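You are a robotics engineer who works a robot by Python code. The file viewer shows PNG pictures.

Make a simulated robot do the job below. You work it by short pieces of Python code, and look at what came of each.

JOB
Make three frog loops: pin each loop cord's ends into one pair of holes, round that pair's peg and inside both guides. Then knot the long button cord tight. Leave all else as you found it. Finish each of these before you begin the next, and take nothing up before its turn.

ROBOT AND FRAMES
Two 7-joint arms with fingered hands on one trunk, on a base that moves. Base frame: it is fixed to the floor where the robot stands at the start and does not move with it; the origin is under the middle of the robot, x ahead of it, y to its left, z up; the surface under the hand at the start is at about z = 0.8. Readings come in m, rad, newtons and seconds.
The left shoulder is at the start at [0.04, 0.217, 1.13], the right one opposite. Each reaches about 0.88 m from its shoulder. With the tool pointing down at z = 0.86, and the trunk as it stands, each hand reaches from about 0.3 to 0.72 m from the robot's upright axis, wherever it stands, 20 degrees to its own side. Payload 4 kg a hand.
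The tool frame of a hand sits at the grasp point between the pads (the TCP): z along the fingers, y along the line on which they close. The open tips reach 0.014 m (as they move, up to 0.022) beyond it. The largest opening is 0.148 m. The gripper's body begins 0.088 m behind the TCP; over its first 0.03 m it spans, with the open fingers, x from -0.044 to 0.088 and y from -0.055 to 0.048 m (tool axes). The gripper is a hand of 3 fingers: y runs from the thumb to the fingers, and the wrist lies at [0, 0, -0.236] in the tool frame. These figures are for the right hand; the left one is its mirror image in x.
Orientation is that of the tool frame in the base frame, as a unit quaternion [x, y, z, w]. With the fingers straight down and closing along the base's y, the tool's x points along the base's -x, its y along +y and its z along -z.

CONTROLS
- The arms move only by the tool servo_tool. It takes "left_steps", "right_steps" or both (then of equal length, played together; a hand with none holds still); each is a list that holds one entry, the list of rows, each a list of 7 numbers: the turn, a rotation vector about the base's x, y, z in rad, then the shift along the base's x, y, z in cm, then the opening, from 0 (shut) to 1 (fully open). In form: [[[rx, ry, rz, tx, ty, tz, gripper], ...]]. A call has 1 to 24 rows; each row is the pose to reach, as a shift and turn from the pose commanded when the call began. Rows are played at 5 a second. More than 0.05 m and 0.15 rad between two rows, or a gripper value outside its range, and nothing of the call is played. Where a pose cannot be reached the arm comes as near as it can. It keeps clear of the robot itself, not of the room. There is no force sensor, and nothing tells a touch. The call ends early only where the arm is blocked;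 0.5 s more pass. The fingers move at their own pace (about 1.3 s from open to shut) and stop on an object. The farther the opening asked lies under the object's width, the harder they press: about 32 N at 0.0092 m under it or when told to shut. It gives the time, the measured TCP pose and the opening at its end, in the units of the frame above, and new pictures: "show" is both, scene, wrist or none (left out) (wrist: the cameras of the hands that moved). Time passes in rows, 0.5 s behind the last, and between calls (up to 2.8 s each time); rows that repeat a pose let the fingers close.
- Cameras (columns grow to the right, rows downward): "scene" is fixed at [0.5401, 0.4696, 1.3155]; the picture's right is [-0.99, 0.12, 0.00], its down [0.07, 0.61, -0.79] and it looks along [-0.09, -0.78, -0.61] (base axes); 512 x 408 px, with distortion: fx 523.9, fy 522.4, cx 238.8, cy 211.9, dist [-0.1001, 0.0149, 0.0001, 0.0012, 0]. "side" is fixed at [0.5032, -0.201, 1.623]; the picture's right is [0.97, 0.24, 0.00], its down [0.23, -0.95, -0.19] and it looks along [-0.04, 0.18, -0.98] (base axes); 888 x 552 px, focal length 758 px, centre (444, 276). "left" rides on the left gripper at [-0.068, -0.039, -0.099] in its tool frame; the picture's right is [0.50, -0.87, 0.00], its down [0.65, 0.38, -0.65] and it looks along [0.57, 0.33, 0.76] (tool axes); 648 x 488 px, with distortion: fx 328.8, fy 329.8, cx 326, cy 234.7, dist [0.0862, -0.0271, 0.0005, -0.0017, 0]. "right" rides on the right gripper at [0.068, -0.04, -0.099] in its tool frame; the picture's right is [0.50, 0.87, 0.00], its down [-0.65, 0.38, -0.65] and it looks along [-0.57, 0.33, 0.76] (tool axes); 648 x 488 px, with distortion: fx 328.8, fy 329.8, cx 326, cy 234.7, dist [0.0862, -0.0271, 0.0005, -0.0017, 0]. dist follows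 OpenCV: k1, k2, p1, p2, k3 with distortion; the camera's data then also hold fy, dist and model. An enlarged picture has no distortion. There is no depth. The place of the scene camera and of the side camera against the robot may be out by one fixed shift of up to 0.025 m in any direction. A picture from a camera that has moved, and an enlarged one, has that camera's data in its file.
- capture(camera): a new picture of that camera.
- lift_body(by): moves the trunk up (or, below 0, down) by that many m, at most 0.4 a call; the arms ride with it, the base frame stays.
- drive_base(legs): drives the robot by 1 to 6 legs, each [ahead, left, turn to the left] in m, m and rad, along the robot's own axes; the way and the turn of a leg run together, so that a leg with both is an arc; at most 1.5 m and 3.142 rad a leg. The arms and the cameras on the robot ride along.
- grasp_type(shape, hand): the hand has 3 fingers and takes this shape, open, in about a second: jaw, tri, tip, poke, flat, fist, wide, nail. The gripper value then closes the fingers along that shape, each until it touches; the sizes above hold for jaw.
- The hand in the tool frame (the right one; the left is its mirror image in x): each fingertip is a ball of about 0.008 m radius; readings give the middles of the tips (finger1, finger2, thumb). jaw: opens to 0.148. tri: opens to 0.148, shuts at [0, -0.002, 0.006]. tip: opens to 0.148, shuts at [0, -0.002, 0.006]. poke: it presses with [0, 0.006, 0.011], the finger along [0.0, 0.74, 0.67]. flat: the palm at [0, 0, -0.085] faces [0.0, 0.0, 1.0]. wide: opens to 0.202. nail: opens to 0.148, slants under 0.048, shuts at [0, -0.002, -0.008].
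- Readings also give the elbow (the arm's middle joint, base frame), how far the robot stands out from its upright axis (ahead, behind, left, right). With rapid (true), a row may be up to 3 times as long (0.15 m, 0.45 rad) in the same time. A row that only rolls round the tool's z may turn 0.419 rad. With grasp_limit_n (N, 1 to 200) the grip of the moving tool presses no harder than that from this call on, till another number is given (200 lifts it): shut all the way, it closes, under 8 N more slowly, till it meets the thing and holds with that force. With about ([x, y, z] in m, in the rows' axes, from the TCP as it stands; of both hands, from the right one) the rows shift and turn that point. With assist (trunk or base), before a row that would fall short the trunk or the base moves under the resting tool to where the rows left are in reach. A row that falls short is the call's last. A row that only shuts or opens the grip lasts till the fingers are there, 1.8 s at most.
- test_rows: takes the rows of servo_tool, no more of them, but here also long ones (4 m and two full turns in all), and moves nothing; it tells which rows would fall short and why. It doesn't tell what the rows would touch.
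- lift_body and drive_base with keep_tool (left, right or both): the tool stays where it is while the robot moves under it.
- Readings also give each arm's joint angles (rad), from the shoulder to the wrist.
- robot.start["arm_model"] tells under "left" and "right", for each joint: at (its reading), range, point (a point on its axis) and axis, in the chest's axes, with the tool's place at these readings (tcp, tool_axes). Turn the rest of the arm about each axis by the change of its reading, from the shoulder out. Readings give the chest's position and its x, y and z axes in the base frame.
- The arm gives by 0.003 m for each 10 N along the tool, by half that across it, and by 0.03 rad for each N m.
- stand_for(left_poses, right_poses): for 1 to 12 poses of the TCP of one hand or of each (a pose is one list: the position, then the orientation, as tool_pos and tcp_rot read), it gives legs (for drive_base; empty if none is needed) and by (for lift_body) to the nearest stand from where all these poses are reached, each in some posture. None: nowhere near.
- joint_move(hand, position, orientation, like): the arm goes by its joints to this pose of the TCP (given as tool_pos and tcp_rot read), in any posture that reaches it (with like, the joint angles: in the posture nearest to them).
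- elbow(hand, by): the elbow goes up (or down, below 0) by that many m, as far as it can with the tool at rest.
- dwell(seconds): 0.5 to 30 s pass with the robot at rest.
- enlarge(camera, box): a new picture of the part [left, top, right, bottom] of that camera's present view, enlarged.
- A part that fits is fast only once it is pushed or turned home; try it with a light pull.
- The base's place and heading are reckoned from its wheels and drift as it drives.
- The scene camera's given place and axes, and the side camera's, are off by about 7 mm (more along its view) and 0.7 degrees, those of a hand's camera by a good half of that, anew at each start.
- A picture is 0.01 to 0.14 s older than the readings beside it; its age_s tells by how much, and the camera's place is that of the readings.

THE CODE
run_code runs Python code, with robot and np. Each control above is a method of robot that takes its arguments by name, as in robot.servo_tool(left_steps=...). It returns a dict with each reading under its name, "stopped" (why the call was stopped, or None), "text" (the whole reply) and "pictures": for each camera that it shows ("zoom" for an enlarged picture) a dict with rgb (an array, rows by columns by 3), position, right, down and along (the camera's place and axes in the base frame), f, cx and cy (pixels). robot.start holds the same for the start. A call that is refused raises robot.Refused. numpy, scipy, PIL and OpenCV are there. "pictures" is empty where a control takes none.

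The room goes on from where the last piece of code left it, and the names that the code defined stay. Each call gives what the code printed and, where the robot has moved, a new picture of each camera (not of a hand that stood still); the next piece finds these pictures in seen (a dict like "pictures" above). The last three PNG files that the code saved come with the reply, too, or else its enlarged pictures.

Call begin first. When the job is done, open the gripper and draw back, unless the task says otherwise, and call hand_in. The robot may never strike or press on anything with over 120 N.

Request:
begin()

```text
The code runs in /workdir/runs/start0.
time: 0.0
left_tool_pos: [0.4445, 0.0841, 0.9509]
left_tcp_rot: [0.0, 1.0, 0.001, 0.0]
left_grip_width: 0.1479
left_shape: jaw
left_fingertips: [[-0.0708, 0.0406, 0.0068], [0.0716, 0.0407, 0.0057], [-0.0004, -0.0815, 0.0054]]
left_joint angles: [1.728, 0.471, -1.581, 1.915, -2.044, 1.925, -0.75]
left_elbow: [0.3737, 0.3558, 1.1827]
right_tool_pos: [0.4095, -0.3232, 0.966]
right_tcp_rot: [0.0, 1.0, 0.002, 0.0]
right_grip_width: 0.1478
right_shape: jaw
right_fingertips: [[0.071, 0.0413, 0.006], [-0.0718, 0.0411, 0.0064], [-0.0007, -0.0821, 0.0058]]
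right_joint angles: [1.634, 1.11, -1.389, 2.07, -2.21, 2.201, 1.77]
right_elbow: [0.2276, -0.5335, 1.1481]
trunk travel left (down, up): [-0.3, 0.206]
robot x, y, heading: [0.0035, 0.0001, -0.001]
stands out: [0.539, 0.276, 0.412, 0.602]
chest position: [0.0043, -0.0015, 1.1287]
chest axes: [[1.0, 0.0, -0.0043], [0.0, 1.0, 0.0011], [0.0043, -0.0011, 1.0]]
at 0 s; pictures: scene, right, left, side
```

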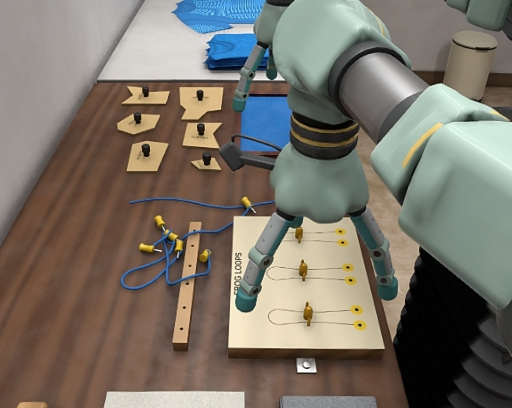

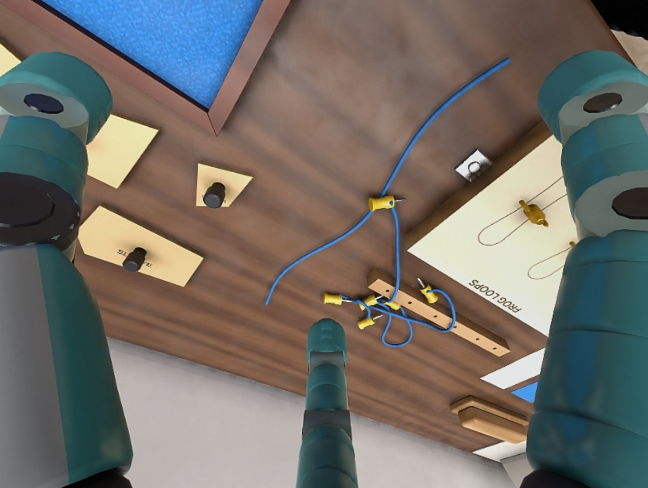

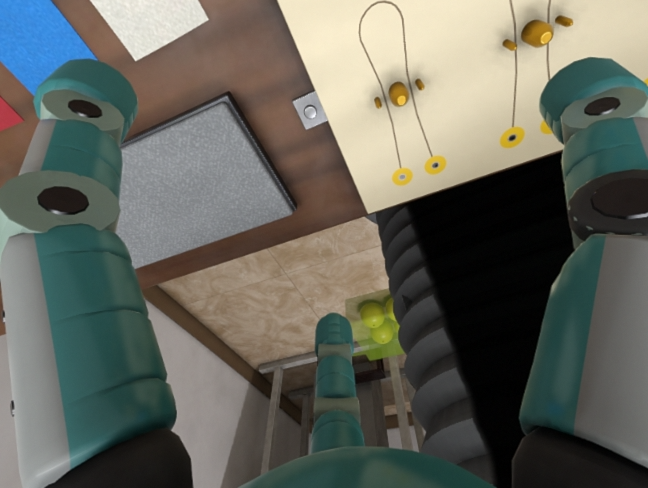

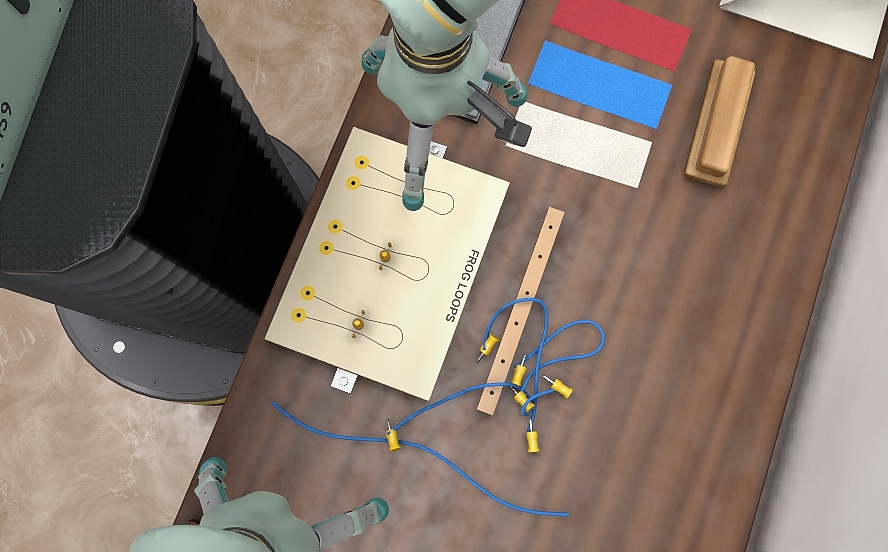

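```python
from PIL import Image
import cv2
def save(p,name):
    Image.fromarray(np.asarray(p['rgb']).astype(np.uint8)).save(name)
r=robot.enlarge(camera='side',box=[440,270,640,470]); save(r['pictures']['zoom'],'a.png')
print({k:v for k,v in r['pictures']['zoom'].items() if k!='rgb'}, r['pictures']['zoom']['rgb'].shape)
r=robot.enlarge(camera='side',box=[260,130,520,400]); save(r['pictures']['zoom'],'b.png')
r=robot.enlarge(camera='scene',box=[100,180,280,360]); save(r['pictures']['zoom'],'c.png')
print(robot.start.keys())
print(robot.start['arm_model'])
```

```text
{'position': array([ 0.5032, -0.201 ,  1.623 ]), 'right': array([0.9714, 0.2376, 0.    ]), 'down': array([ 0.2333, -0.9541, -0.1875]), 'along': array([-0.0446,  0.1822, -0.9823]), 'f': 2092.9, 'cx': 179.0, 'cy': 16.6, 'age_s': 0.048} (552, 888, 3)
dict_keys(['stopped', 'text', 'time', 'left_tool_pos', 'left_tcp_rot', 'left_grip_width', 'left_shape', 'left_fingertips', 'left_joint angles', 'left_elbow', 'right_tool_pos', 'right_tcp_rot', 'right_grip_width', 'right_shape', 'right_fingertips', 'right_joint angles', 'right_elbow', 'trunk travel left (down, up)', 'robot x, y, heading', 'stands out', 'chest position', 'chest axes', 'pictures', 'arm_model'])
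{'left': {'at': [1.72805, 0.47054, -1.58144, 1.91375, -2.04448, 1.9244, -0.74997], 'range': [[-1.15192, 2.96706], [-0.40143, 2.56563], [-2.56563, 2.56563], [0.03491, 2.51327], [-2.86234, 2.86234], [-2.86234, 2.86234], [-3.00197, 3.00197]], 'point': [[0.0352, 0.1477, 0.0008], [0.0352, 0.2178, 0.0007], [0.1316, 0.2675, 0.0164], [0.37, 0.3566, 0.0548], [0.4107, 0.2723, 0.0605], [0.4347, 0.085, 0.0627], [0.4351, 0.0849, 0.0077]], 'axis': [[0.0, -1.0, 0.0011], [-0.1608, 0.0011, 0.987], [-0.8797, -0.4535, -0.1428], [0.156, 0.0084, -0.9877], [-0.127, 0.9918, -0.0116], [0.6297, 0.5909, 0.5044], [-0.0078, 0.0011, 1.0]], 'slides': [False, False, False, False, False, False, False], 'tcp': [0.4366, 0.0847, -0.1729], 'tool_axes': [[-1.0, -0.0001, -0.0078], [-0.0001, 1.0, -0.0011], [0.0078, -0.0011, -1.0]]}, 'right': {'at': [1.63398, 1.10985, -1.38911, 2.06979, -2.20994, 2.20121, 1.76907], 'range': [[-1.15192, 2.96706], [-0.40143, 2.56563], [-2.56563, 2.56563], [0.03491, 2.51327], [-2.86234, 2.86234], [-2.86234, 2.86234], [-3.00197, 3.00197]], 'point': [[0.0352, -0.1452, 0.0011], [0.0352, -0.2153, 0.0012], [0.0838, -0.3134, 0.0046], [0.2233, -0.5292, 0.0197], [0.2963, -0.4743, 0.0413], [0.3999, -0.3208, 0.0782], [0.4003, -0.3208, 0.0232]], 'axis': [[0.0, -1.0, 0.0011], [0.0674, -0.0011, -0.9977], [0.4438, -0.8956, 0.031], [-0.2277, -0.0793, 0.9705], [0.5487, 0.8129, 0.1952], [-0.167, 0.8485, -0.5021], [0.0074, -0.0008, -1.0]], 'slides': [False, False, False, False, False, False, False], 'tcp': [0.4017, -0.321, -0.1575], 'tool_axes': [[-1.0, -0.0002, -0.0074], [-0.0002, 1.0, -0.0008], [0.0074, -0.0008, -1.0]]}}
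at 0 s; pictures: a.png, b.png, c.png
```

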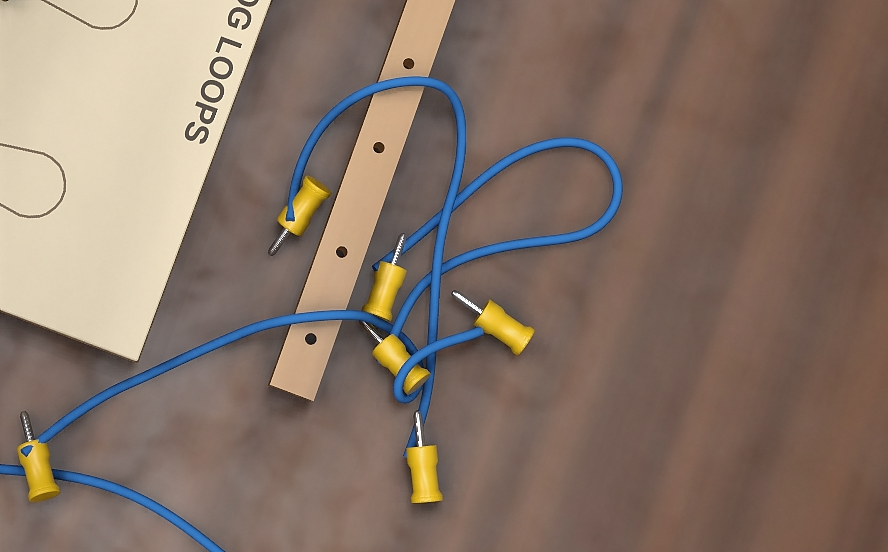

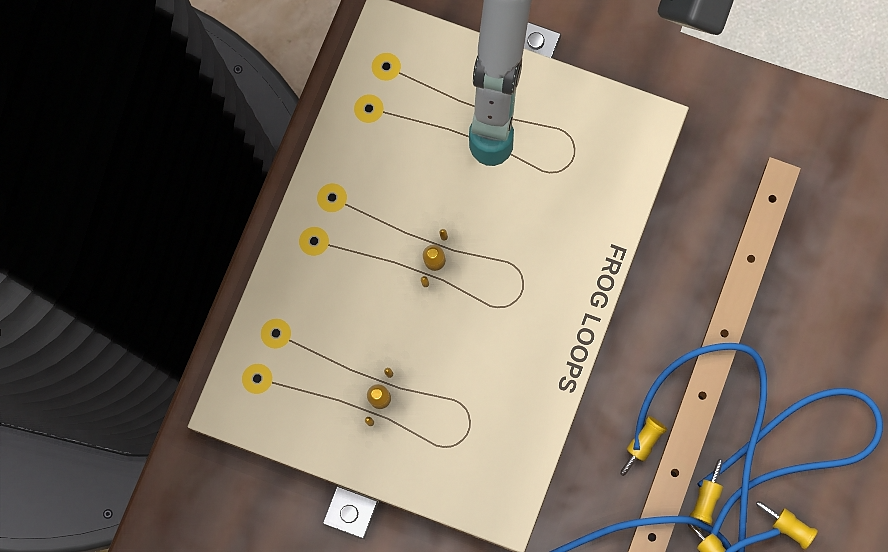

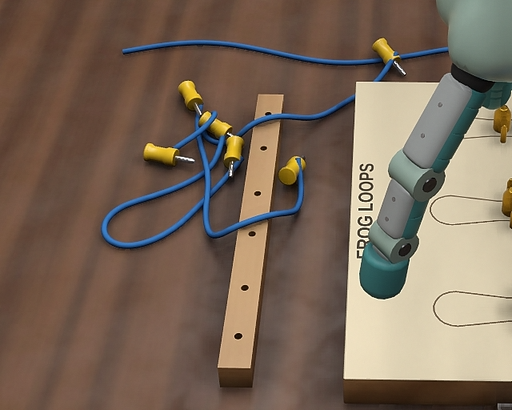

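```python
from scipy.spatial.transform import Rotation as Rot
S0=robot.start['pictures']
for k,v in S0.items(): print(k,{a:b for a,b in v.items() if a!='rgb'})
def ray(p,u,v):
    f=p['f']; fy=p.get('fy',f)
    if 'dist' in p and p['dist'] is not None:
        K=np.array([[f,0,p['cx']],[0,fy,p['cy']],[0,0,1.]])
        x,y=cv2.undistortPoints(np.array([[[u,v]]],float),K,np.array(p['dist'],float))[0,0]
    else:
        x=(u-p['cx'])/f; y=(v-p['cy'])/fy
    d=x*np.array(p['right'])+y*np.array(p['down'])+np.array(p['along'])
    return np.array(p['position'],float), d/np.linalg.norm(d)
def onz(p,u,v,z):
    o,d=ray(p,u,v); return o+d*(z-o[2])/d[2]
def proj(p,X):
    X=np.array(X,float)-np.array(p['position'])
    c=np.array([X@np.array(p['right']),X@np.array(p['down']),X@np.array(p['along'])])
    f=p['f']; fy=p.get('fy',f)
    K=np.array([[f,0,p['cx']],[0,fy,p['cy']],[0,0,1.]])
    d=np.array(p['dist'],float) if ('dist' in p and p['dist'] is not None) else np.zeros(5)
    return cv2.projectPoints(c[None],np.zeros(3),np.zeros(3),K,d)[0][0,0]
def tri(*obs):
    A=np.zeros((3,3));b=np.zeros(3);L=[]
    for p,u,v in obs:
        o,d=ray(p,u,v); M=np.eye(3)-np.outer(d,d); A+=M;b+=M@o;L.append((o,M))
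    X=np.linalg.solve(A,b)
    return X,[float(np.linalg.norm(M@(X-o))) for o,M in L]
np.set_printoptions(precision=4,suppress=True)
print('hole1',tri((S0['side'],361.5,162),(S0['scene'],359.5,325.5),(S0['left'],402,177)))
print('hole2',tri((S0['side'],353,183),(S0['scene'],356.5,310),(S0['left'],436,165)))
print('corner',tri((S0['side'],509,183),(S0['scene'],228,348)))
print('rack',tri((S0['side'],550.5,227),(S0['scene'],182,329)))
print('cordend',tri((S0['side'],569,514),(S0['scene'],130,202),(S0['right'],268,304)))
r=robot.enlarge(camera='side',box=[480,340,580,460]); save(r['pictures']['zoom'],'a.png')
r=robot.enlarge(camera='scene',box=[125,200,225,280]); save(r['pictures']['zoom'],'b.png')
r=robot.enlarge(camera='scene',box=[255,245,375,340]); save(r['pictures']['zoom'],'c.png')
```

```text
scene {'position': array([0.5401, 0.4696, 1.3155]), 'right': array([-0.9929,  0.1186,  0.    ]), 'down': array([ 0.0726,  0.6083, -0.7904]), 'along': array([-0.0937, -0.7848, -0.6126]), 'f': 523.9, 'cx': 238.8, 'cy': 211.9, 'fy': 522.4, 'dist': array([-1.001e-01,  1.490e-02,  1.000e-04,  1.200e-03,  0.000e+00]), 'model': 'radial', 'age_s': 0.023}
right {'position': array([ 0.3418, -0.3616,  1.0665]), 'right': array([-5.010e-01,  8.654e-01,  8.000e-04]), 'down': array([0.6555, 0.379 , 0.6532]), 'along': array([ 0.565 ,  0.3278, -0.7572]), 'f': 328.8, 'cx': 326.0, 'cy': 234.7, 'fy': 329.8, 'dist': array([ 0.0862, -0.0271,  0.0005, -0.0017,  0.    ]), 'model': 'radial', 'age_s': 0.037}
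left {'position': array([0.5134, 0.0427, 1.0502]), 'right': array([-4.995e-01, -8.663e-01,  5.000e-04]), 'down': array([-0.6552,  0.3781,  0.6539]), 'along': array([-0.5666,  0.3264, -0.7566]), 'f': 328.8, 'cx': 326.0, 'cy': 234.7, 'fy': 329.8, 'dist': array([ 0.0862, -0.0271,  0.0005, -0.0017,  0.    ]), 'model': 'radial', 'age_s': 0.037}
side {'position': array([ 0.5032, -0.201 ,  1.623 ]), 'right': array([0.9714, 0.2376, 0.    ]), 'down': array([ 0.2333, -0.9541, -0.1875]), 'along': array([-0.0446,  0.1822, -0.9823]), 'f': 758.3, 'cx': 444.0, 'cy': 276.0, 'age_s': 0.048}
hole1 (array([0.3414, 0.0596, 0.7947]), [0.0009157593416161111, 0.005482141680076257, 0.004723979178322572])
hole2 (array([0.3376, 0.032 , 0.7938]), [0.0018953875869044275, 0.0056098322996193046, 0.0042490878646220115])
corner (array([0.509 , 0.0738, 0.7987]), [0.0028810150542329218, 0.0028810150542330094])
rack (array([0.5646, 0.0354, 0.796 ]), [0.004044771167178527, 0.00404477116717844])
cordend (array([ 0.6498, -0.2568,  0.8047]), [0.005781848275597234, 0.018482071751455758, 0.015425742598294776])
at 0 s; pictures: a.png, b.png, c.png
```

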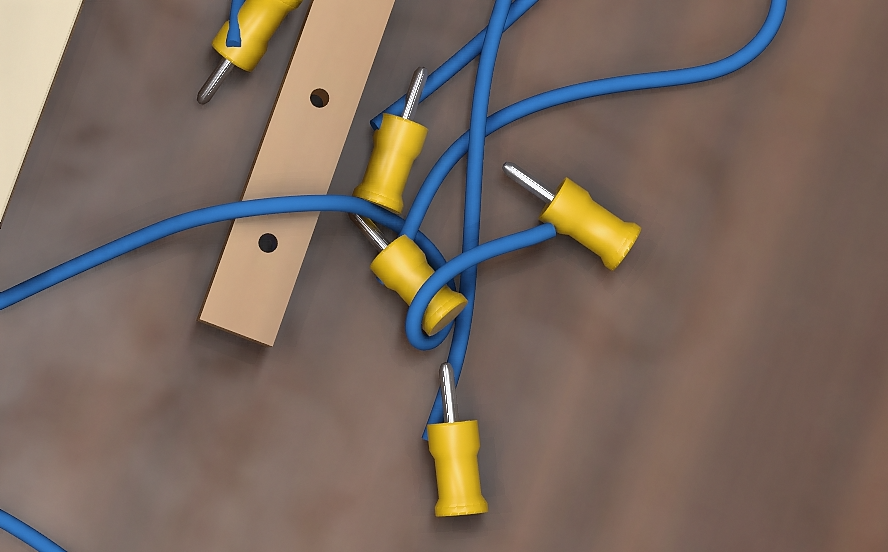

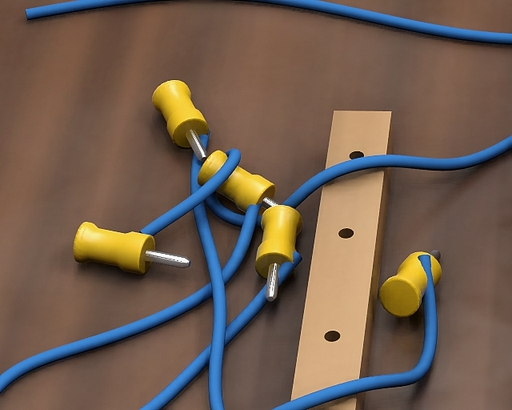

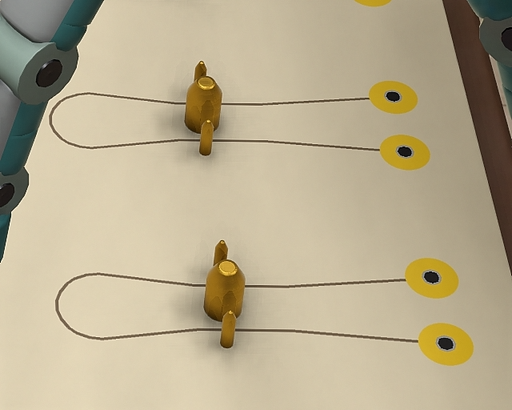

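```python
import datetime
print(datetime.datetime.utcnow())
last=robot.start
for sh in ['jaw','tri','tip','nail']:
    r=robot.grasp_type(shape=sh,hand='right')
    print(sh,r['right_grip_width'],r['right_fingertips'])
    for g in [0.5,0.3,0.2,0.1,0.05,0.0]:
        r=robot.servo_tool(right_steps=[[[0,0,0,0,0,0,g]]*2])
        print('  ',g,r['right_grip_width'],np.array(r['right_fingertips']).tolist(), r['right_tool_pos'])
    if sh=='tip':
        p=robot.capture(camera='right'); save(p['pictures']['right'],'a.png')
p=robot.capture(camera='right'); save(p['pictures']['right'],'b.png')
print(r['text'])
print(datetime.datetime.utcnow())
```

```text
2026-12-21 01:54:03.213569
jaw 0.1478 [[0.071, 0.0413, 0.006], [-0.0718, 0.0411, 0.0064], [-0.0007, -0.0821, 0.0058]]
   0.5 0.0729 [[0.038, 0.0227, 0.0057], [-0.0374, 0.0221, 0.0061], [0.0002, -0.0448, 0.0054]] [0.4087, -0.3227, 0.9686]
   0.3 0.0429 [[0.0263, 0.0144, 0.0065], [-0.0256, 0.0144, 0.0061], [-0.0007, -0.0303, 0.0054]] [0.4088, -0.3225, 0.9689]
   0.2 0.028 [[0.0148, 0.0091, 0.0029], [-0.0146, 0.0088, 0.0024], [0.0003, -0.0187, 0.0037]] [0.4088, -0.3226, 0.9689]
   0.1 0.0151 [[0.0105, 0.0072, 0.0052], [-0.0111, 0.0078, 0.005], [-0.0002, -0.0135, 0.0051]] [0.4088, -0.3226, 0.9689]
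   0.05 0.0073 [[0.0099, 0.0066, 0.0063], [-0.0098, 0.0064, 0.0062], [0.0004, -0.0114, 0.0058]] [0.4088, -0.3226, 0.9688]
   0.0 0.0 [[0.0041, 0.0029, 0.0056], [-0.0057, 0.0033, 0.0053], [-0.0002, -0.0053, 0.0051]] [0.4088, -0.3226, 0.9689]
tri 0.14 [[0.0629, 0.0352, 0.0093], [-0.0632, 0.0358, 0.0094], [0.0003, -0.0773, 0.0085]]
   0.5 0.074 [[0.0398, 0.0218, 0.0053], [-0.0384, 0.0221, 0.0055], [0.0007, -0.0463, 0.0059]] [0.4088, -0.3226, 0.9689]
   0.3 0.0448 [[0.0262, 0.0149, 0.0064], [-0.0269, 0.0152, 0.0056], [-0.0001, -0.0307, 0.0053]] [0.4088, -0.3226, 0.9688]
   0.2 0.0293 [[0.0201, 0.0109, 0.0055], [-0.0196, 0.0105, 0.0056], [0.0005, -0.0226, 0.006]] [0.4088, -0.3226, 0.9688]
   0.1 0.0147 [[0.0133, 0.0076, 0.0058], [-0.0131, 0.0081, 0.0063], [0.0005, -0.0151, 0.0054]] [0.4088, -0.3226, 0.9688]
   0.05 0.0069 [[0.0086, 0.0048, 0.0059], [-0.009, 0.0046, 0.0063], [-0.0005, -0.0108, 0.0057]] [0.4088, -0.3226, 0.9689]
   0.0 0.0002 [[0.0044, 0.0028, 0.0061], [-0.0062, 0.0024, 0.0063], [0.0002, -0.0056, 0.0048]] [0.4088, -0.3226, 0.9689]
tip 0.1355 [[0.0654, 0.0373, 0.0085], [-0.0651, 0.0373, 0.0082], [0.0002, -0.0755, 0.0082]]
   0.5 0.0739 [[0.0384, 0.0217, 0.0066], [-0.0376, 0.0223, 0.0058], [-0.0002, -0.0447, 0.0061]] [0.4088, -0.3226, 0.9688]
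   0.3 0.0432 [[0.0261, 0.015, 0.006], [-0.026, 0.0154, 0.0062], [0.0004, -0.0299, 0.0059]] [0.4088, -0.3226, 0.9689]
   0.2 0.0266 [[0.0133, 0.0077, 0.0029], [-0.0129, 0.0072, 0.0039], [0.0003, -0.0191, 0.0047]] [0.4088, -0.3226, 0.9689]
   0.1 0.0137 [[0.0112, 0.0063, 0.0047], [-0.0107, 0.0057, 0.0054], [-0.0005, -0.0137, 0.0045]] [0.4088, -0.3226, 0.9689]
   0.05 0.0076 [[0.01, 0.0057, 0.0056], [-0.0108, 0.005, 0.006], [-0.0006, -0.0103, 0.0056]] [0.4088, -0.3226, 0.9688]
   0.0 0.0 [[0.0052, 0.0045, 0.0063], [-0.0051, 0.0039, 0.0052], [0.0, -0.0052, 0.0051]] [0.4088, -0.3226, 0.9689]
nail 0.1374 [[0.0614, 0.0361, 0.0088], [-0.0616, 0.0359, 0.0077], [0.0, -0.0782, 0.0078]]
   0.5 0.0742 [[0.0385, 0.0229, 0.0066], [-0.039, 0.0222, 0.0067], [-0.0009, -0.0454, 0.0061]] [0.4088, -0.3226, 0.9689]
   0.3 0.0472 [[0.0264, 0.0149, -0.0076], [-0.0258, 0.0154, -0.0083], [0.0003, -0.0307, -0.0081]] [0.4088, -0.3226, 0.9689]
   0.2 0.029 [[0.0195, 0.0115, -0.0073], [-0.019, 0.0111, -0.0099], [-0.0006, -0.023, -0.0081]] [0.4088, -0.3226, 0.9688]
   0.1 0.015 [[0.013, 0.0076, -0.0089], [-0.0139, 0.0083, -0.009], [0.0, -0.0146, -0.008]] [0.4088, -0.3226, 0.9688]
   0.05 0.0077 [[0.01, 0.0058, -0.0094], [-0.0102, 0.0056, -0.0088], [-0.0008, -0.0109, -0.0081]] [0.4088, -0.3226, 0.9688]
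   0.0 0.0 [[0.005, 0.0038, -0.0088], [-0.0048, 0.004, -0.0089], [-0.0004, -0.0052, -0.0096]] [0.4088, -0.3226, 0.9689]
time: 39.1
left_tool_pos: [0.4448, 0.0843, 0.9508]
left_tcp_rot: [0.0, 1.0, 0.001, -0.001]
left_grip_width: 0.1479
left_shape: jaw
left_fingertips: [[-0.0708, 0.0406, 0.0068], [0.0716, 0.0407, 0.0057], [-0.0004, -0.0815, 0.0054]]
left_joint angles: [1.728, 0.469, -1.583, 1.911, -2.044, 1.925, -0.752]
left_elbow: [0.3719, 0.3575, 1.1827]
right_tool_pos: [0.4088, -0.3226, 0.9689]
right_tcp_rot: [0.0, 1.0, 0.002, 0.0]
right_grip_width: 0.0
right_shape: nail
right_fingertips: [[0.005, 0.0038, -0.0088], [-0.0048, 0.004, -0.0089], [-0.0004, -0.0052, -0.0096]]
right_joint angles: [1.637, 1.108, -1.388, 2.072, -2.208, 2.206, 1.772]
right_elbow: [0.2292, -0.5321, 1.1477]
right joints allow a turn about the tool's z of: [1.571, -4.887]
trunk travel left (down, up): [-0.3, 0.206]
robot x, y, heading: [0.0035, 0.0001, -0.001]
stands out: [0.54, 0.276, 0.412, 0.602]
chest position: [0.0043, -0.0015, 1.1287]
chest axes: [[1.0, 0.0, -0.0043], [0.0, 1.0, 0.0011], [0.0043, -0.0011, 1.0]]
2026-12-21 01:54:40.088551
at 39 s; pictures: scene, right, side, a.png, b.png
```

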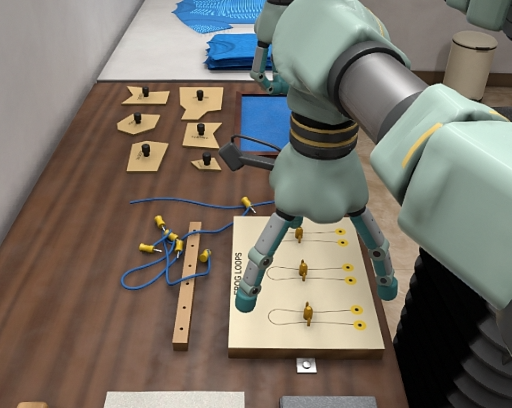

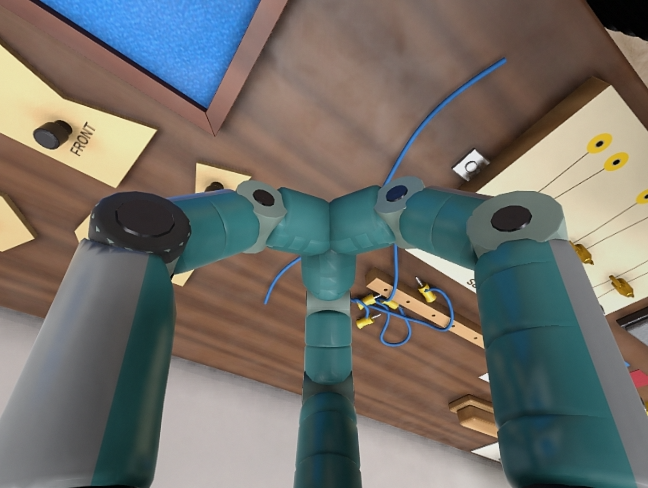

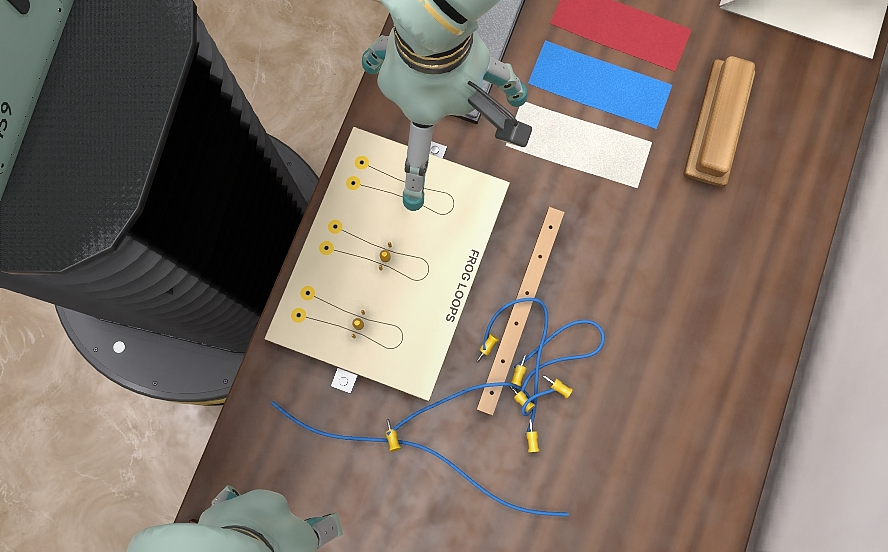

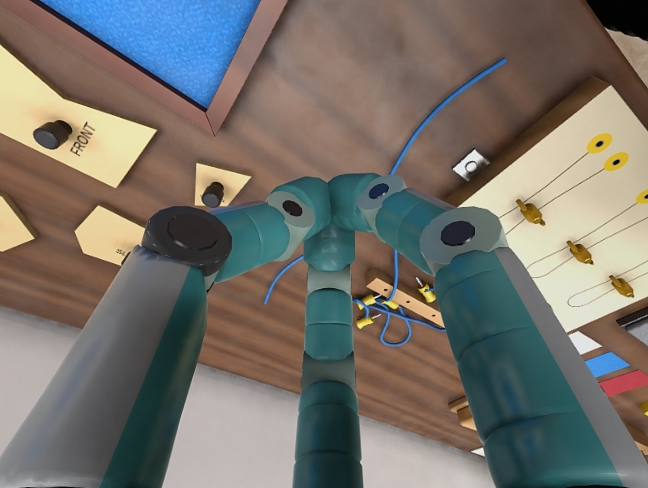

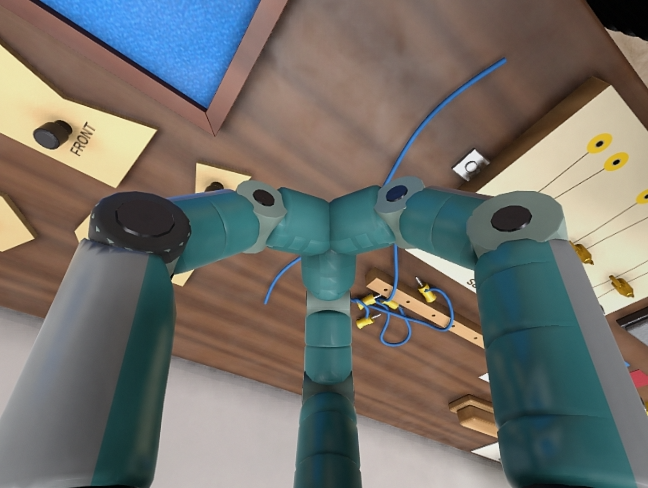

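```python
RD=np.diag([-1.,1,-1])
def Rz(a): return Rot.from_euler('z',a,degrees=True).as_matrix()
def Rax(ax,a): 
    ax=np.array(ax,float); return Rot.from_rotvec(ax/np.linalg.norm(ax)*np.radians(a)).as_matrix()
class St: pass
st=St(); st.r=r; st.g={'left':1.0,'right':0.0}; st.cmd={}
def pose(h,r=None):
    r=r or st.r
    return np.array(r[h+'_tool_pos'],float), Rot.from_quat(r[h+'_tcp_rot']).as_matrix()
def sync(h=None):
    for k in (['left','right'] if h is None else [h]): st.cmd[k]=pose(k)
sync()
def interp(h,wps,vs,vr):
    p,R=st.cmd[h]; g=st.g[h]; out=[]
    for w in wps:
        p1=p if w[0] is None else np.array(w[0],float); R1=R if w[1] is None else w[1]; g1=g if (len(w)<3 or w[2] is None) else w[2]
        rv=Rot.from_matrix(R1@R.T).as_rotvec()
        n=max(1,int(np.ceil(max(np.linalg.norm(p1-p)/vs,np.linalg.norm(rv)/vr)-1e-9)))
        for i in range(1,n+1):
            t=i/n; out.append((p+(p1-p)*t,Rot.from_rotvec(rv*t).as_matrix()@R,g+(g1-g)*t))
        p,R,g=p1,R1,g1
    return out
def mkrows(h,seq):
    p0,R0=st.cmd[h]
    return [[*Rot.from_matrix(R@R0.T).as_rotvec().tolist(),*((p-p0)*100).tolist(),float(np.clip(g,0,1))] for p,R,g in seq]
def play(seqs,quiet=False,**kw):
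    n=max(len(s) for s in seqs.values())
    seqs={h:s+[s[-1]]*(n-len(s)) for h,s in seqs.items()}
    for i in range(0,n,24):
        a={h+'_steps':[mkrows(h,s[i:i+24])] for h,s in seqs.items()}
        r=robot.servo_tool(**a,**kw); st.r=r
        for h,s in seqs.items():
            e=s[i:i+24][-1]; st.cmd[h]=(e[0],e[1]); st.g[h]=e[2]
        bad=False
        for h in seqs:
            p,R=pose(h); e=np.linalg.norm(p-st.cmd[h][0]); er=Rot.from_matrix(R@st.cmd[h][1].T).magnitude()
            if e>0.012 or er>0.08: bad=True; print('OFF',h,p-st.cmd[h][0],er)
        if r['stopped'] or bad:
            print('STOPPED',r['stopped']); print(r['text']); 
            for h in seqs: sync(h)
            raise RuntimeError('stopped')
    if not quiet:
        for h in seqs:
            p,R=pose(h); print(h,'pos',p,'err',(p-st.cmd[h][0])*1000,'rerr',np.degrees(Rot.from_matrix(R@st.cmd[h][1].T).as_rotvec()).round(2),'w',st.r[h+'_grip_width'])
    return st.r
def go(h,*wps,vs=0.03,vr=0.12,quiet=False,**kw):
    return play({h:interp(h,wps,vs,vr)},quiet=quiet,**kw)
def mv(h,p=None,R=None,g=None,**kw): return go(h,(p,R,g),**kw)
def rel(h,d,**kw): return go(h,(st.cmd[h][0]+np.array(d,float),None,None),**kw)
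def grip(h,g,n=2,**kw):
    p,R=st.cmd[h]; r=play({h:[(p,R,g)]*n},**kw); print('tips',np.array(r[h+'_fingertips']).tolist()); return r
def test(h,*wps):
    seq=[]; p,R=st.cmd[h]
    for w in wps:
        p=p if w[0] is None else np.array(w[0],float); R=R if w[1] is None else w[1]; seq.append((p,R,st.g[h]))
    r=robot.test_rows(**{h+'_steps':[mkrows(h,seq)]}); print(r['text']); return r
def cap(c,name=None):
    p=robot.capture(camera=c)['pictures'][c]
    if name: save(p,name)
    return p
def zoom(c,box,name=None):
    p=robot.enlarge(camera=c,box=[int(round(b)) for b in box])['pictures']['zoom']
    if name: save(p,name)
    return p
grip('left',0.08)
zoom('scene',[190,100,430,300],'a.png')
zoom('left',[200,130,450,320],'b.png')
test('left',([0.45,0.2,1.0],None))
```

```text
left pos [0.4433 0.083  0.9519] err [-1.5 -1.3  1.1] rerr [0. 0. 0.] w 0.0117
tips [[-0.012, 0.0076, 0.006], [0.0105, 0.0065, 0.0057], [0.0011, -0.0136, 0.0064]]
every row is in reach
left fingertips at the last pose, as now bent (base frame): [[0.461, 0.206, 0.997], [0.438, 0.206, 0.996], [0.449, 0.185, 0.996]]
at 43 s; pictures: scene, left, side, a.png, b.png
```

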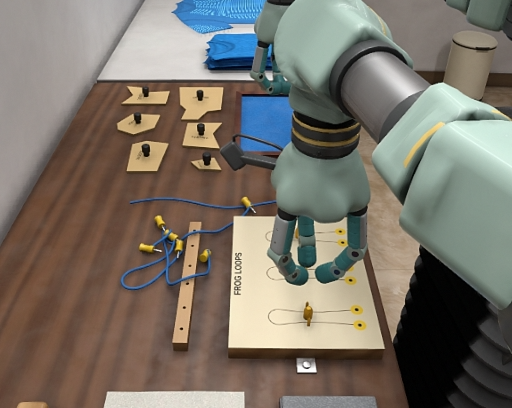

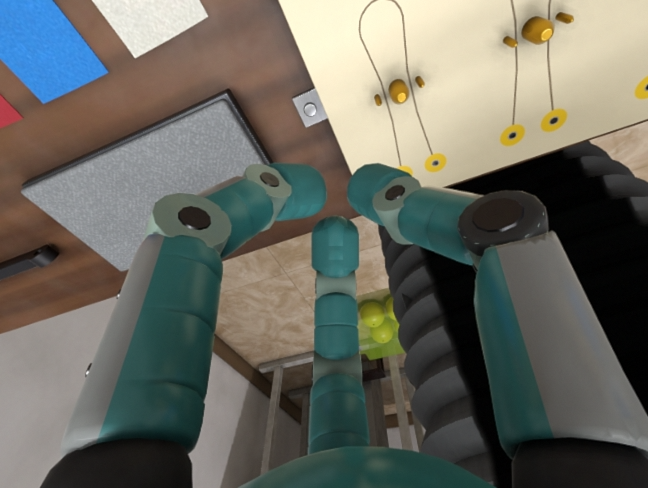

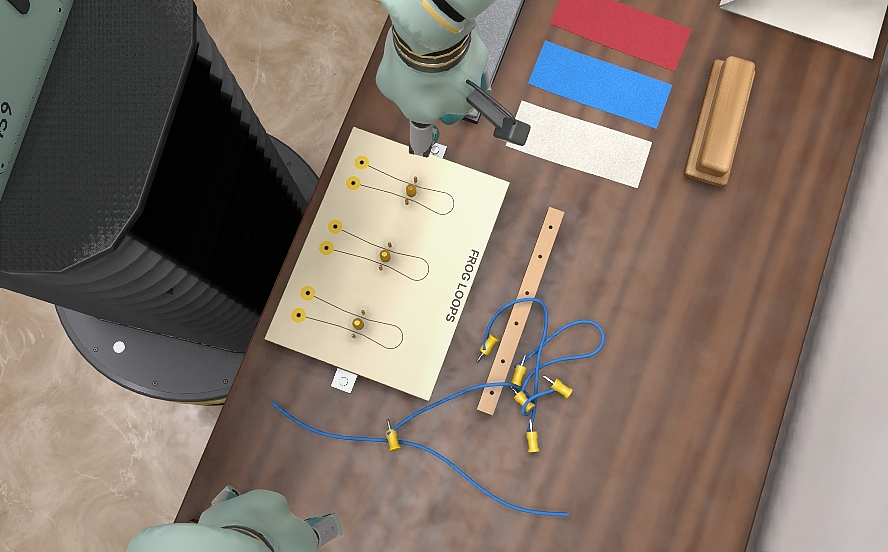

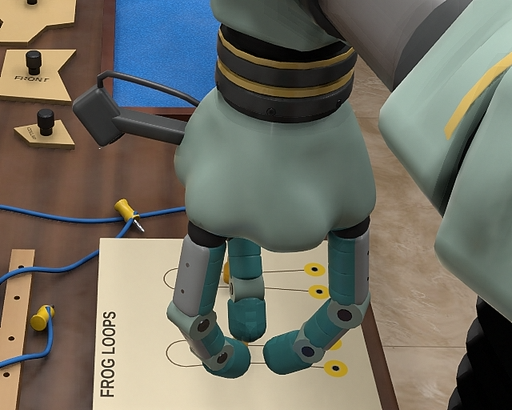

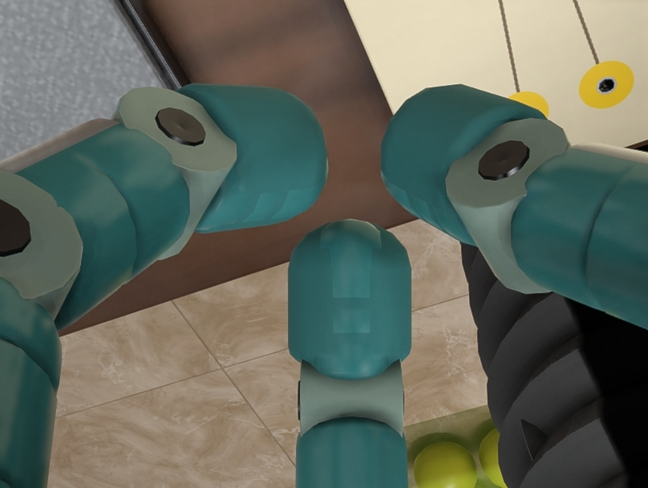

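```python
sd=S0['side']
feat0={}
for n,(u,v) in dict(h1=(361.7,162.3),h2=(353.2,183),h3=(335.3,226.7),h4=(326.4,247.9),h5=(307.7,293.1),h6=(298.5,315.2)).items():
    feat0[n]=onz(sd,u,v,0.797)
for n,(u,v) in dict(r1=(550.6,227.2),r2=(540.1,256.6),r3=(527.2,293),r4=(516.3,323.4),r5=(503,361.3),r6=(491.7,392.8)).items():
    feat0[n]=onz(sd,u,v,0.792)
for k,v in feat0.items(): print(k,v)
robot.grasp_type(shape='jaw',hand='right'); st.g['right']=1.0
grip('left',1.0)
for yaw,p in [(0,[0.42,-0.08,0.96]),(45,[0.42,-0.05,0.96]),(-45,[0.42,-0.05,0.96]),(90,[0.42,-0.05,0.96]),(-90,[0.42,-0.05,0.96]),(-135,[0.45,-0.05,0.96]),(135,[0.45,-0.05,0.96])]:
    print(yaw); test('left',(p,Rz(yaw)@RD))
for yaw,p in [(0,[0.42,-0.08,0.96]),(45,[0.42,-0.05,0.96]),(-45,[0.42,-0.05,0.96]),(90,[0.42,-0.05,0.96]),(-90,[0.42,-0.05,0.96]),(-135,[0.45,-0.05,0.96]),(135,[0.45,-0.05,0.96])]:
    print('R',yaw); test('right',(p,Rz(yaw)@RD))
print(st.r['text'])
```

```text
h1 [0.343  0.0582 0.797 ]
h2 [0.34   0.0321 0.797 ]
h3 [ 0.3337 -0.0221  0.797 ]
h4 [ 0.3305 -0.048   0.797 ]
h5 [ 0.3241 -0.1022  0.797 ]
h6 [ 0.3209 -0.1283  0.797 ]
r1 [0.5691 0.0363 0.792 ]
r2 [0.5649 0.0002 0.792 ]
r3 [ 0.5598 -0.0436  0.792 ]
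r4 [ 0.5555 -0.0796  0.792 ]
r5 [ 0.5506 -0.1237  0.792 ]
r6 [ 0.5463 -0.1598  0.792 ]
left pos [0.4436 0.0831 0.9522] err [-1.2 -1.2  1.4] rerr [0. 0. 0.] w 0.1479
tips [[-0.0704, 0.0411, 0.006], [0.0711, 0.0415, 0.007], [0.0, -0.0824, 0.0055]]
0
every row is in reach
left fingertips at the last pose, as now bent (base frame): [[0.49, -0.04, 0.956], [0.348, -0.04, 0.956], [0.419, -0.163, 0.956]]
45
every row is in reach
left fingertips at the last pose, as now bent (base frame): [[0.44, 0.028, 0.956], [0.34, -0.072, 0.956], [0.477, -0.109, 0.956]]
-45
every row is in reach
left fingertips at the last pose, as now bent (base frame): [[0.498, -0.072, 0.956], [0.398, 0.028, 0.956], [0.361, -0.109, 0.956]]
90
every row is in reach
left fingertips at the last pose, as now bent (base frame): [[0.378, 0.02, 0.956], [0.378, -0.122, 0.956], [0.501, -0.051, 0.956]]
-90
every row is in reach
left fingertips at the last pose, as now bent (base frame): [[0.46, -0.122, 0.956], [0.46, 0.02, 0.956], [0.337, -0.051, 0.956]]
-135
every row is in reach
left fingertips at the last pose, as now bent (base frame): [[0.428, -0.13, 0.956], [0.528, -0.029, 0.956], [0.391, 0.007, 0.956]]
135
every row is in reach
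left fingertips at the last pose, as now bent (base frame): [[0.37, -0.03, 0.956], [0.47, -0.13, 0.956], [0.507, 0.007, 0.956]]
R 0
every row is in reach
right fingertips at the last pose, as now bent (base frame): [[0.349, -0.039, 0.953], [0.491, -0.039, 0.953], [0.42, -0.162, 0.953]]
R 45
every row is in reach
right fingertips at the last pose, as now bent (base frame): [[0.341, -0.071, 0.953], [0.441, 0.03, 0.953], [0.478, -0.107, 0.953]]
R -45
every row is in reach
right fingertips at the last pose, as now bent (base frame): [[0.399, 0.03, 0.953], [0.499, -0.071, 0.953], [0.362, -0.108, 0.953]]
R 90
every row is in reach
right fingertips at the last pose, as now bent (base frame): [[0.379, -0.121, 0.953], [0.379, 0.021, 0.953], [0.502, -0.049, 0.953]]
R -90
right hand would fall short: row 1 (row 1: joint 5, 6, 7 at its end (1 is at the shoulder); short by 0.061 m and 0.349 rad; another posture of the arm reaches the last pose; with assist the robot looks for a place from which the rows are in reach)
right fingertips at the last pose, as now bent (base frame): [[0.461, 0.022, 0.953], [0.461, -0.12, 0.953], [0.338, -0.05, 0.953]]
R -135
right hand would fall short: row 1 (row 1: joint 5, 6, 7 at its end (1 is at the shoulder); short by 0.116 m and 0.995 rad; another posture of the arm reaches the last pose; with assist the robot looks for a place from which the rows are in reach)
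right fingertips at the last pose, as now bent (base frame): [[0.529, -0.028, 0.953], [0.429, -0.129, 0.953], [0.392, 0.008, 0.953]]
R 135
every row is in reach
right fingertips at the last pose, as now bent (base frame): [[0.471, -0.129, 0.953], [0.371, -0.028, 0.953], [0.508, 0.009, 0.953]]
time: 45.9
left_tool_pos: [0.4436, 0.0831, 0.9522]
left_tcp_rot: [0.0, 1.0, 0.001, -0.001]
left_grip_width: 0.1479
left_shape: jaw
left_fingertips: [[-0.0704, 0.0411, 0.006], [0.0711, 0.0415, 0.007], [0.0, -0.0824, 0.0055]]
left_joint angles: [1.731, 0.471, -1.581, 1.916, -2.042, 1.927, -0.75]
left_elbow: [0.3734, 0.3549, 1.1798]
right_tool_pos: [0.4088, -0.3226, 0.9688]
right_tcp_rot: [0.0, 1.0, 0.002, 0.0]
right_grip_width: 0.1476
right_shape: jaw
right_fingertips: [[0.0706, 0.041, 0.0062], [-0.0712, 0.0411, 0.0055], [-0.0007, -0.0819, 0.0065]]
right_joint angles: [1.637, 1.108, -1.388, 2.072, -2.208, 2.206, 1.772]
right_elbow: [0.2292, -0.5321, 1.1477]
left joints allow a turn about the tool's z of: [2.269, -4.189]
trunk travel left (down, up): [-0.3, 0.206]
robot x, y, heading: [0.0035, 0.0001, -0.001]
stands out: [0.538, 0.276, 0.413, 0.602]
chest position: [0.0043, -0.0015, 1.1287]
chest axes: [[1.0, 0.0, -0.0043], [0.0, 1.0, 0.0011], [0.0043, -0.0011, 1.0]]
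at 46 s; pictures: scene, right, left, side
```

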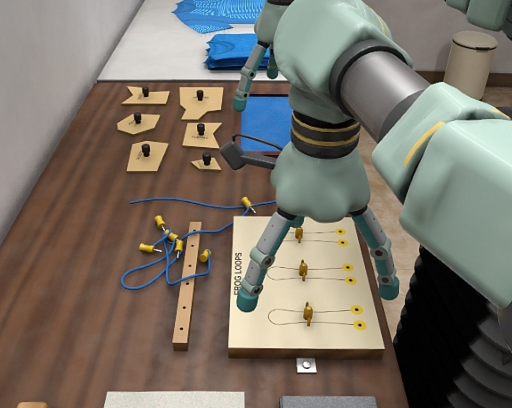

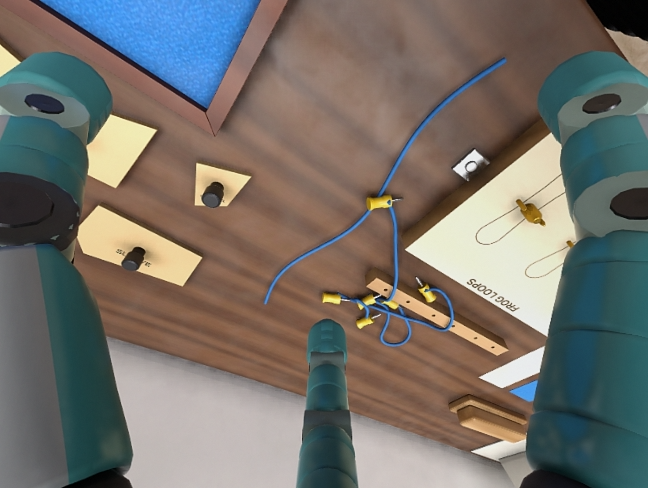

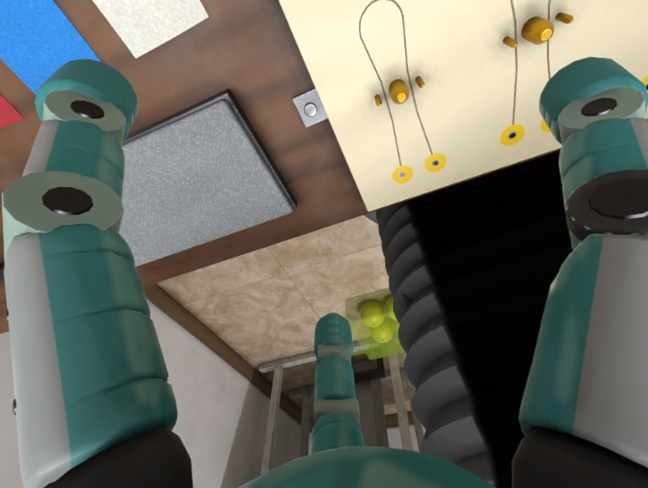

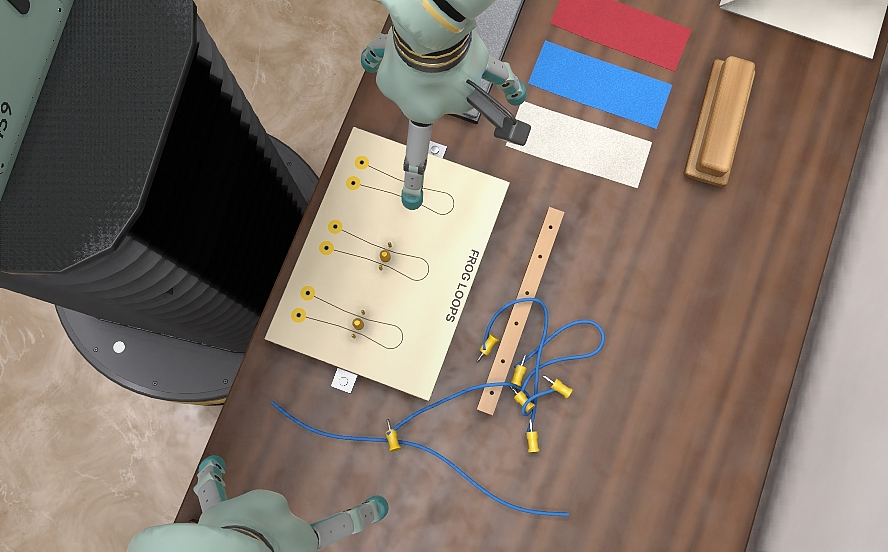

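```python
CAL=[]
def calshot(h):
    p=cap(h); CAL.append(dict(cam=h,pic=p,pose=pose(h))); return p
ims=[]
for yaw,p in [(0,[0.44,-0.04,0.93]),(0,[0.40,-0.10,0.88]),(-40,[0.43,-0.09,0.92]),(-80,[0.38,-0.11,0.92]),(-120,[0.40,-0.08,0.95]),(-130,[0.50,-0.08,0.90]),(-60,[0.55,-0.1,0.92]),(0,[0.60,-0.08,0.92]),(45,[0.42,0.02,0.92]),(80,[0.38,0.04,0.90])]:
    mv('left',p,Rz(yaw)@RD)
    ims.append(calshot('left')['rgb'])
def mosaic(ims,cols,name,sc=0.5):
    ims=[cv2.resize(np.asarray(i).astype(np.uint8),None,fx=sc,fy=sc,interpolation=cv2.INTER_AREA) for i in ims]
    H=max(i.shape[0] for i in ims); W=max(i.shape[1] for i in ims); rows=-(-len(ims)//cols)
    M=np.zeros((rows*H,cols*W,3),np.uint8)
    for k,i in enumerate(ims): M[k//cols*H:k//cols*H+i.shape[0],k%cols*W:k%cols*W+i.shape[1]]=i
    Image.fromarray(M).save(name)
mosaic(ims,4,'a.png')
mv('left',[0.40,0.28,1.0],RD)
```

```text
left pos [ 0.4393 -0.041   0.9321] err [-0.7 -1.   2.1] rerr [0.23 0.11 0.  ] w 0.1479
left pos [ 0.3993 -0.1     0.8829] err [-0.7  0.   2.9] rerr [0.11 0.11 0.  ] w 0.1479
left pos [ 0.4289 -0.0895  0.9222] err [-1.1  0.5  2.2] rerr [-0.03  0.25 -0.13] w 0.1479
left pos [ 0.3785 -0.1115  0.9222] err [-1.5 -1.5  2.2] rerr [ 0.06  0.25 -0.02] w 0.1479
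left pos [ 0.3976 -0.0809  0.9518] err [-2.4 -0.9  1.8] rerr [0.18 0.37 0.26] w 0.1479
left pos [ 0.499  -0.0803  0.9018] err [-1.  -0.3  1.8] rerr [-0.   -0.    0.05] w 0.1479
left pos [ 0.5487 -0.1021  0.9216] err [-1.3 -2.1  1.6] rerr [ 0.02  0.26 -0.  ] w 0.1479
left pos [ 0.5999 -0.0808  0.9216] err [-0.1 -0.8  1.6] rerr [ 0.11  0.   -0.  ] w 0.1479
left pos [0.4197 0.019  0.922 ] err [-0.3 -1.   2. ] rerr [ 0.15 -0.06 -0.08] w 0.1479
left pos [0.3794 0.0396 0.9019] err [-0.6 -0.4  1.9] rerr [ 0.31 -0.19  0.18] w 0.1479
left pos [0.3983 0.2808 1.0017] err [-1.7  0.8  1.7] rerr [-0.23  0.11  0.  ] w 0.1479
at 69 s; pictures: scene, left, side, a.png
```

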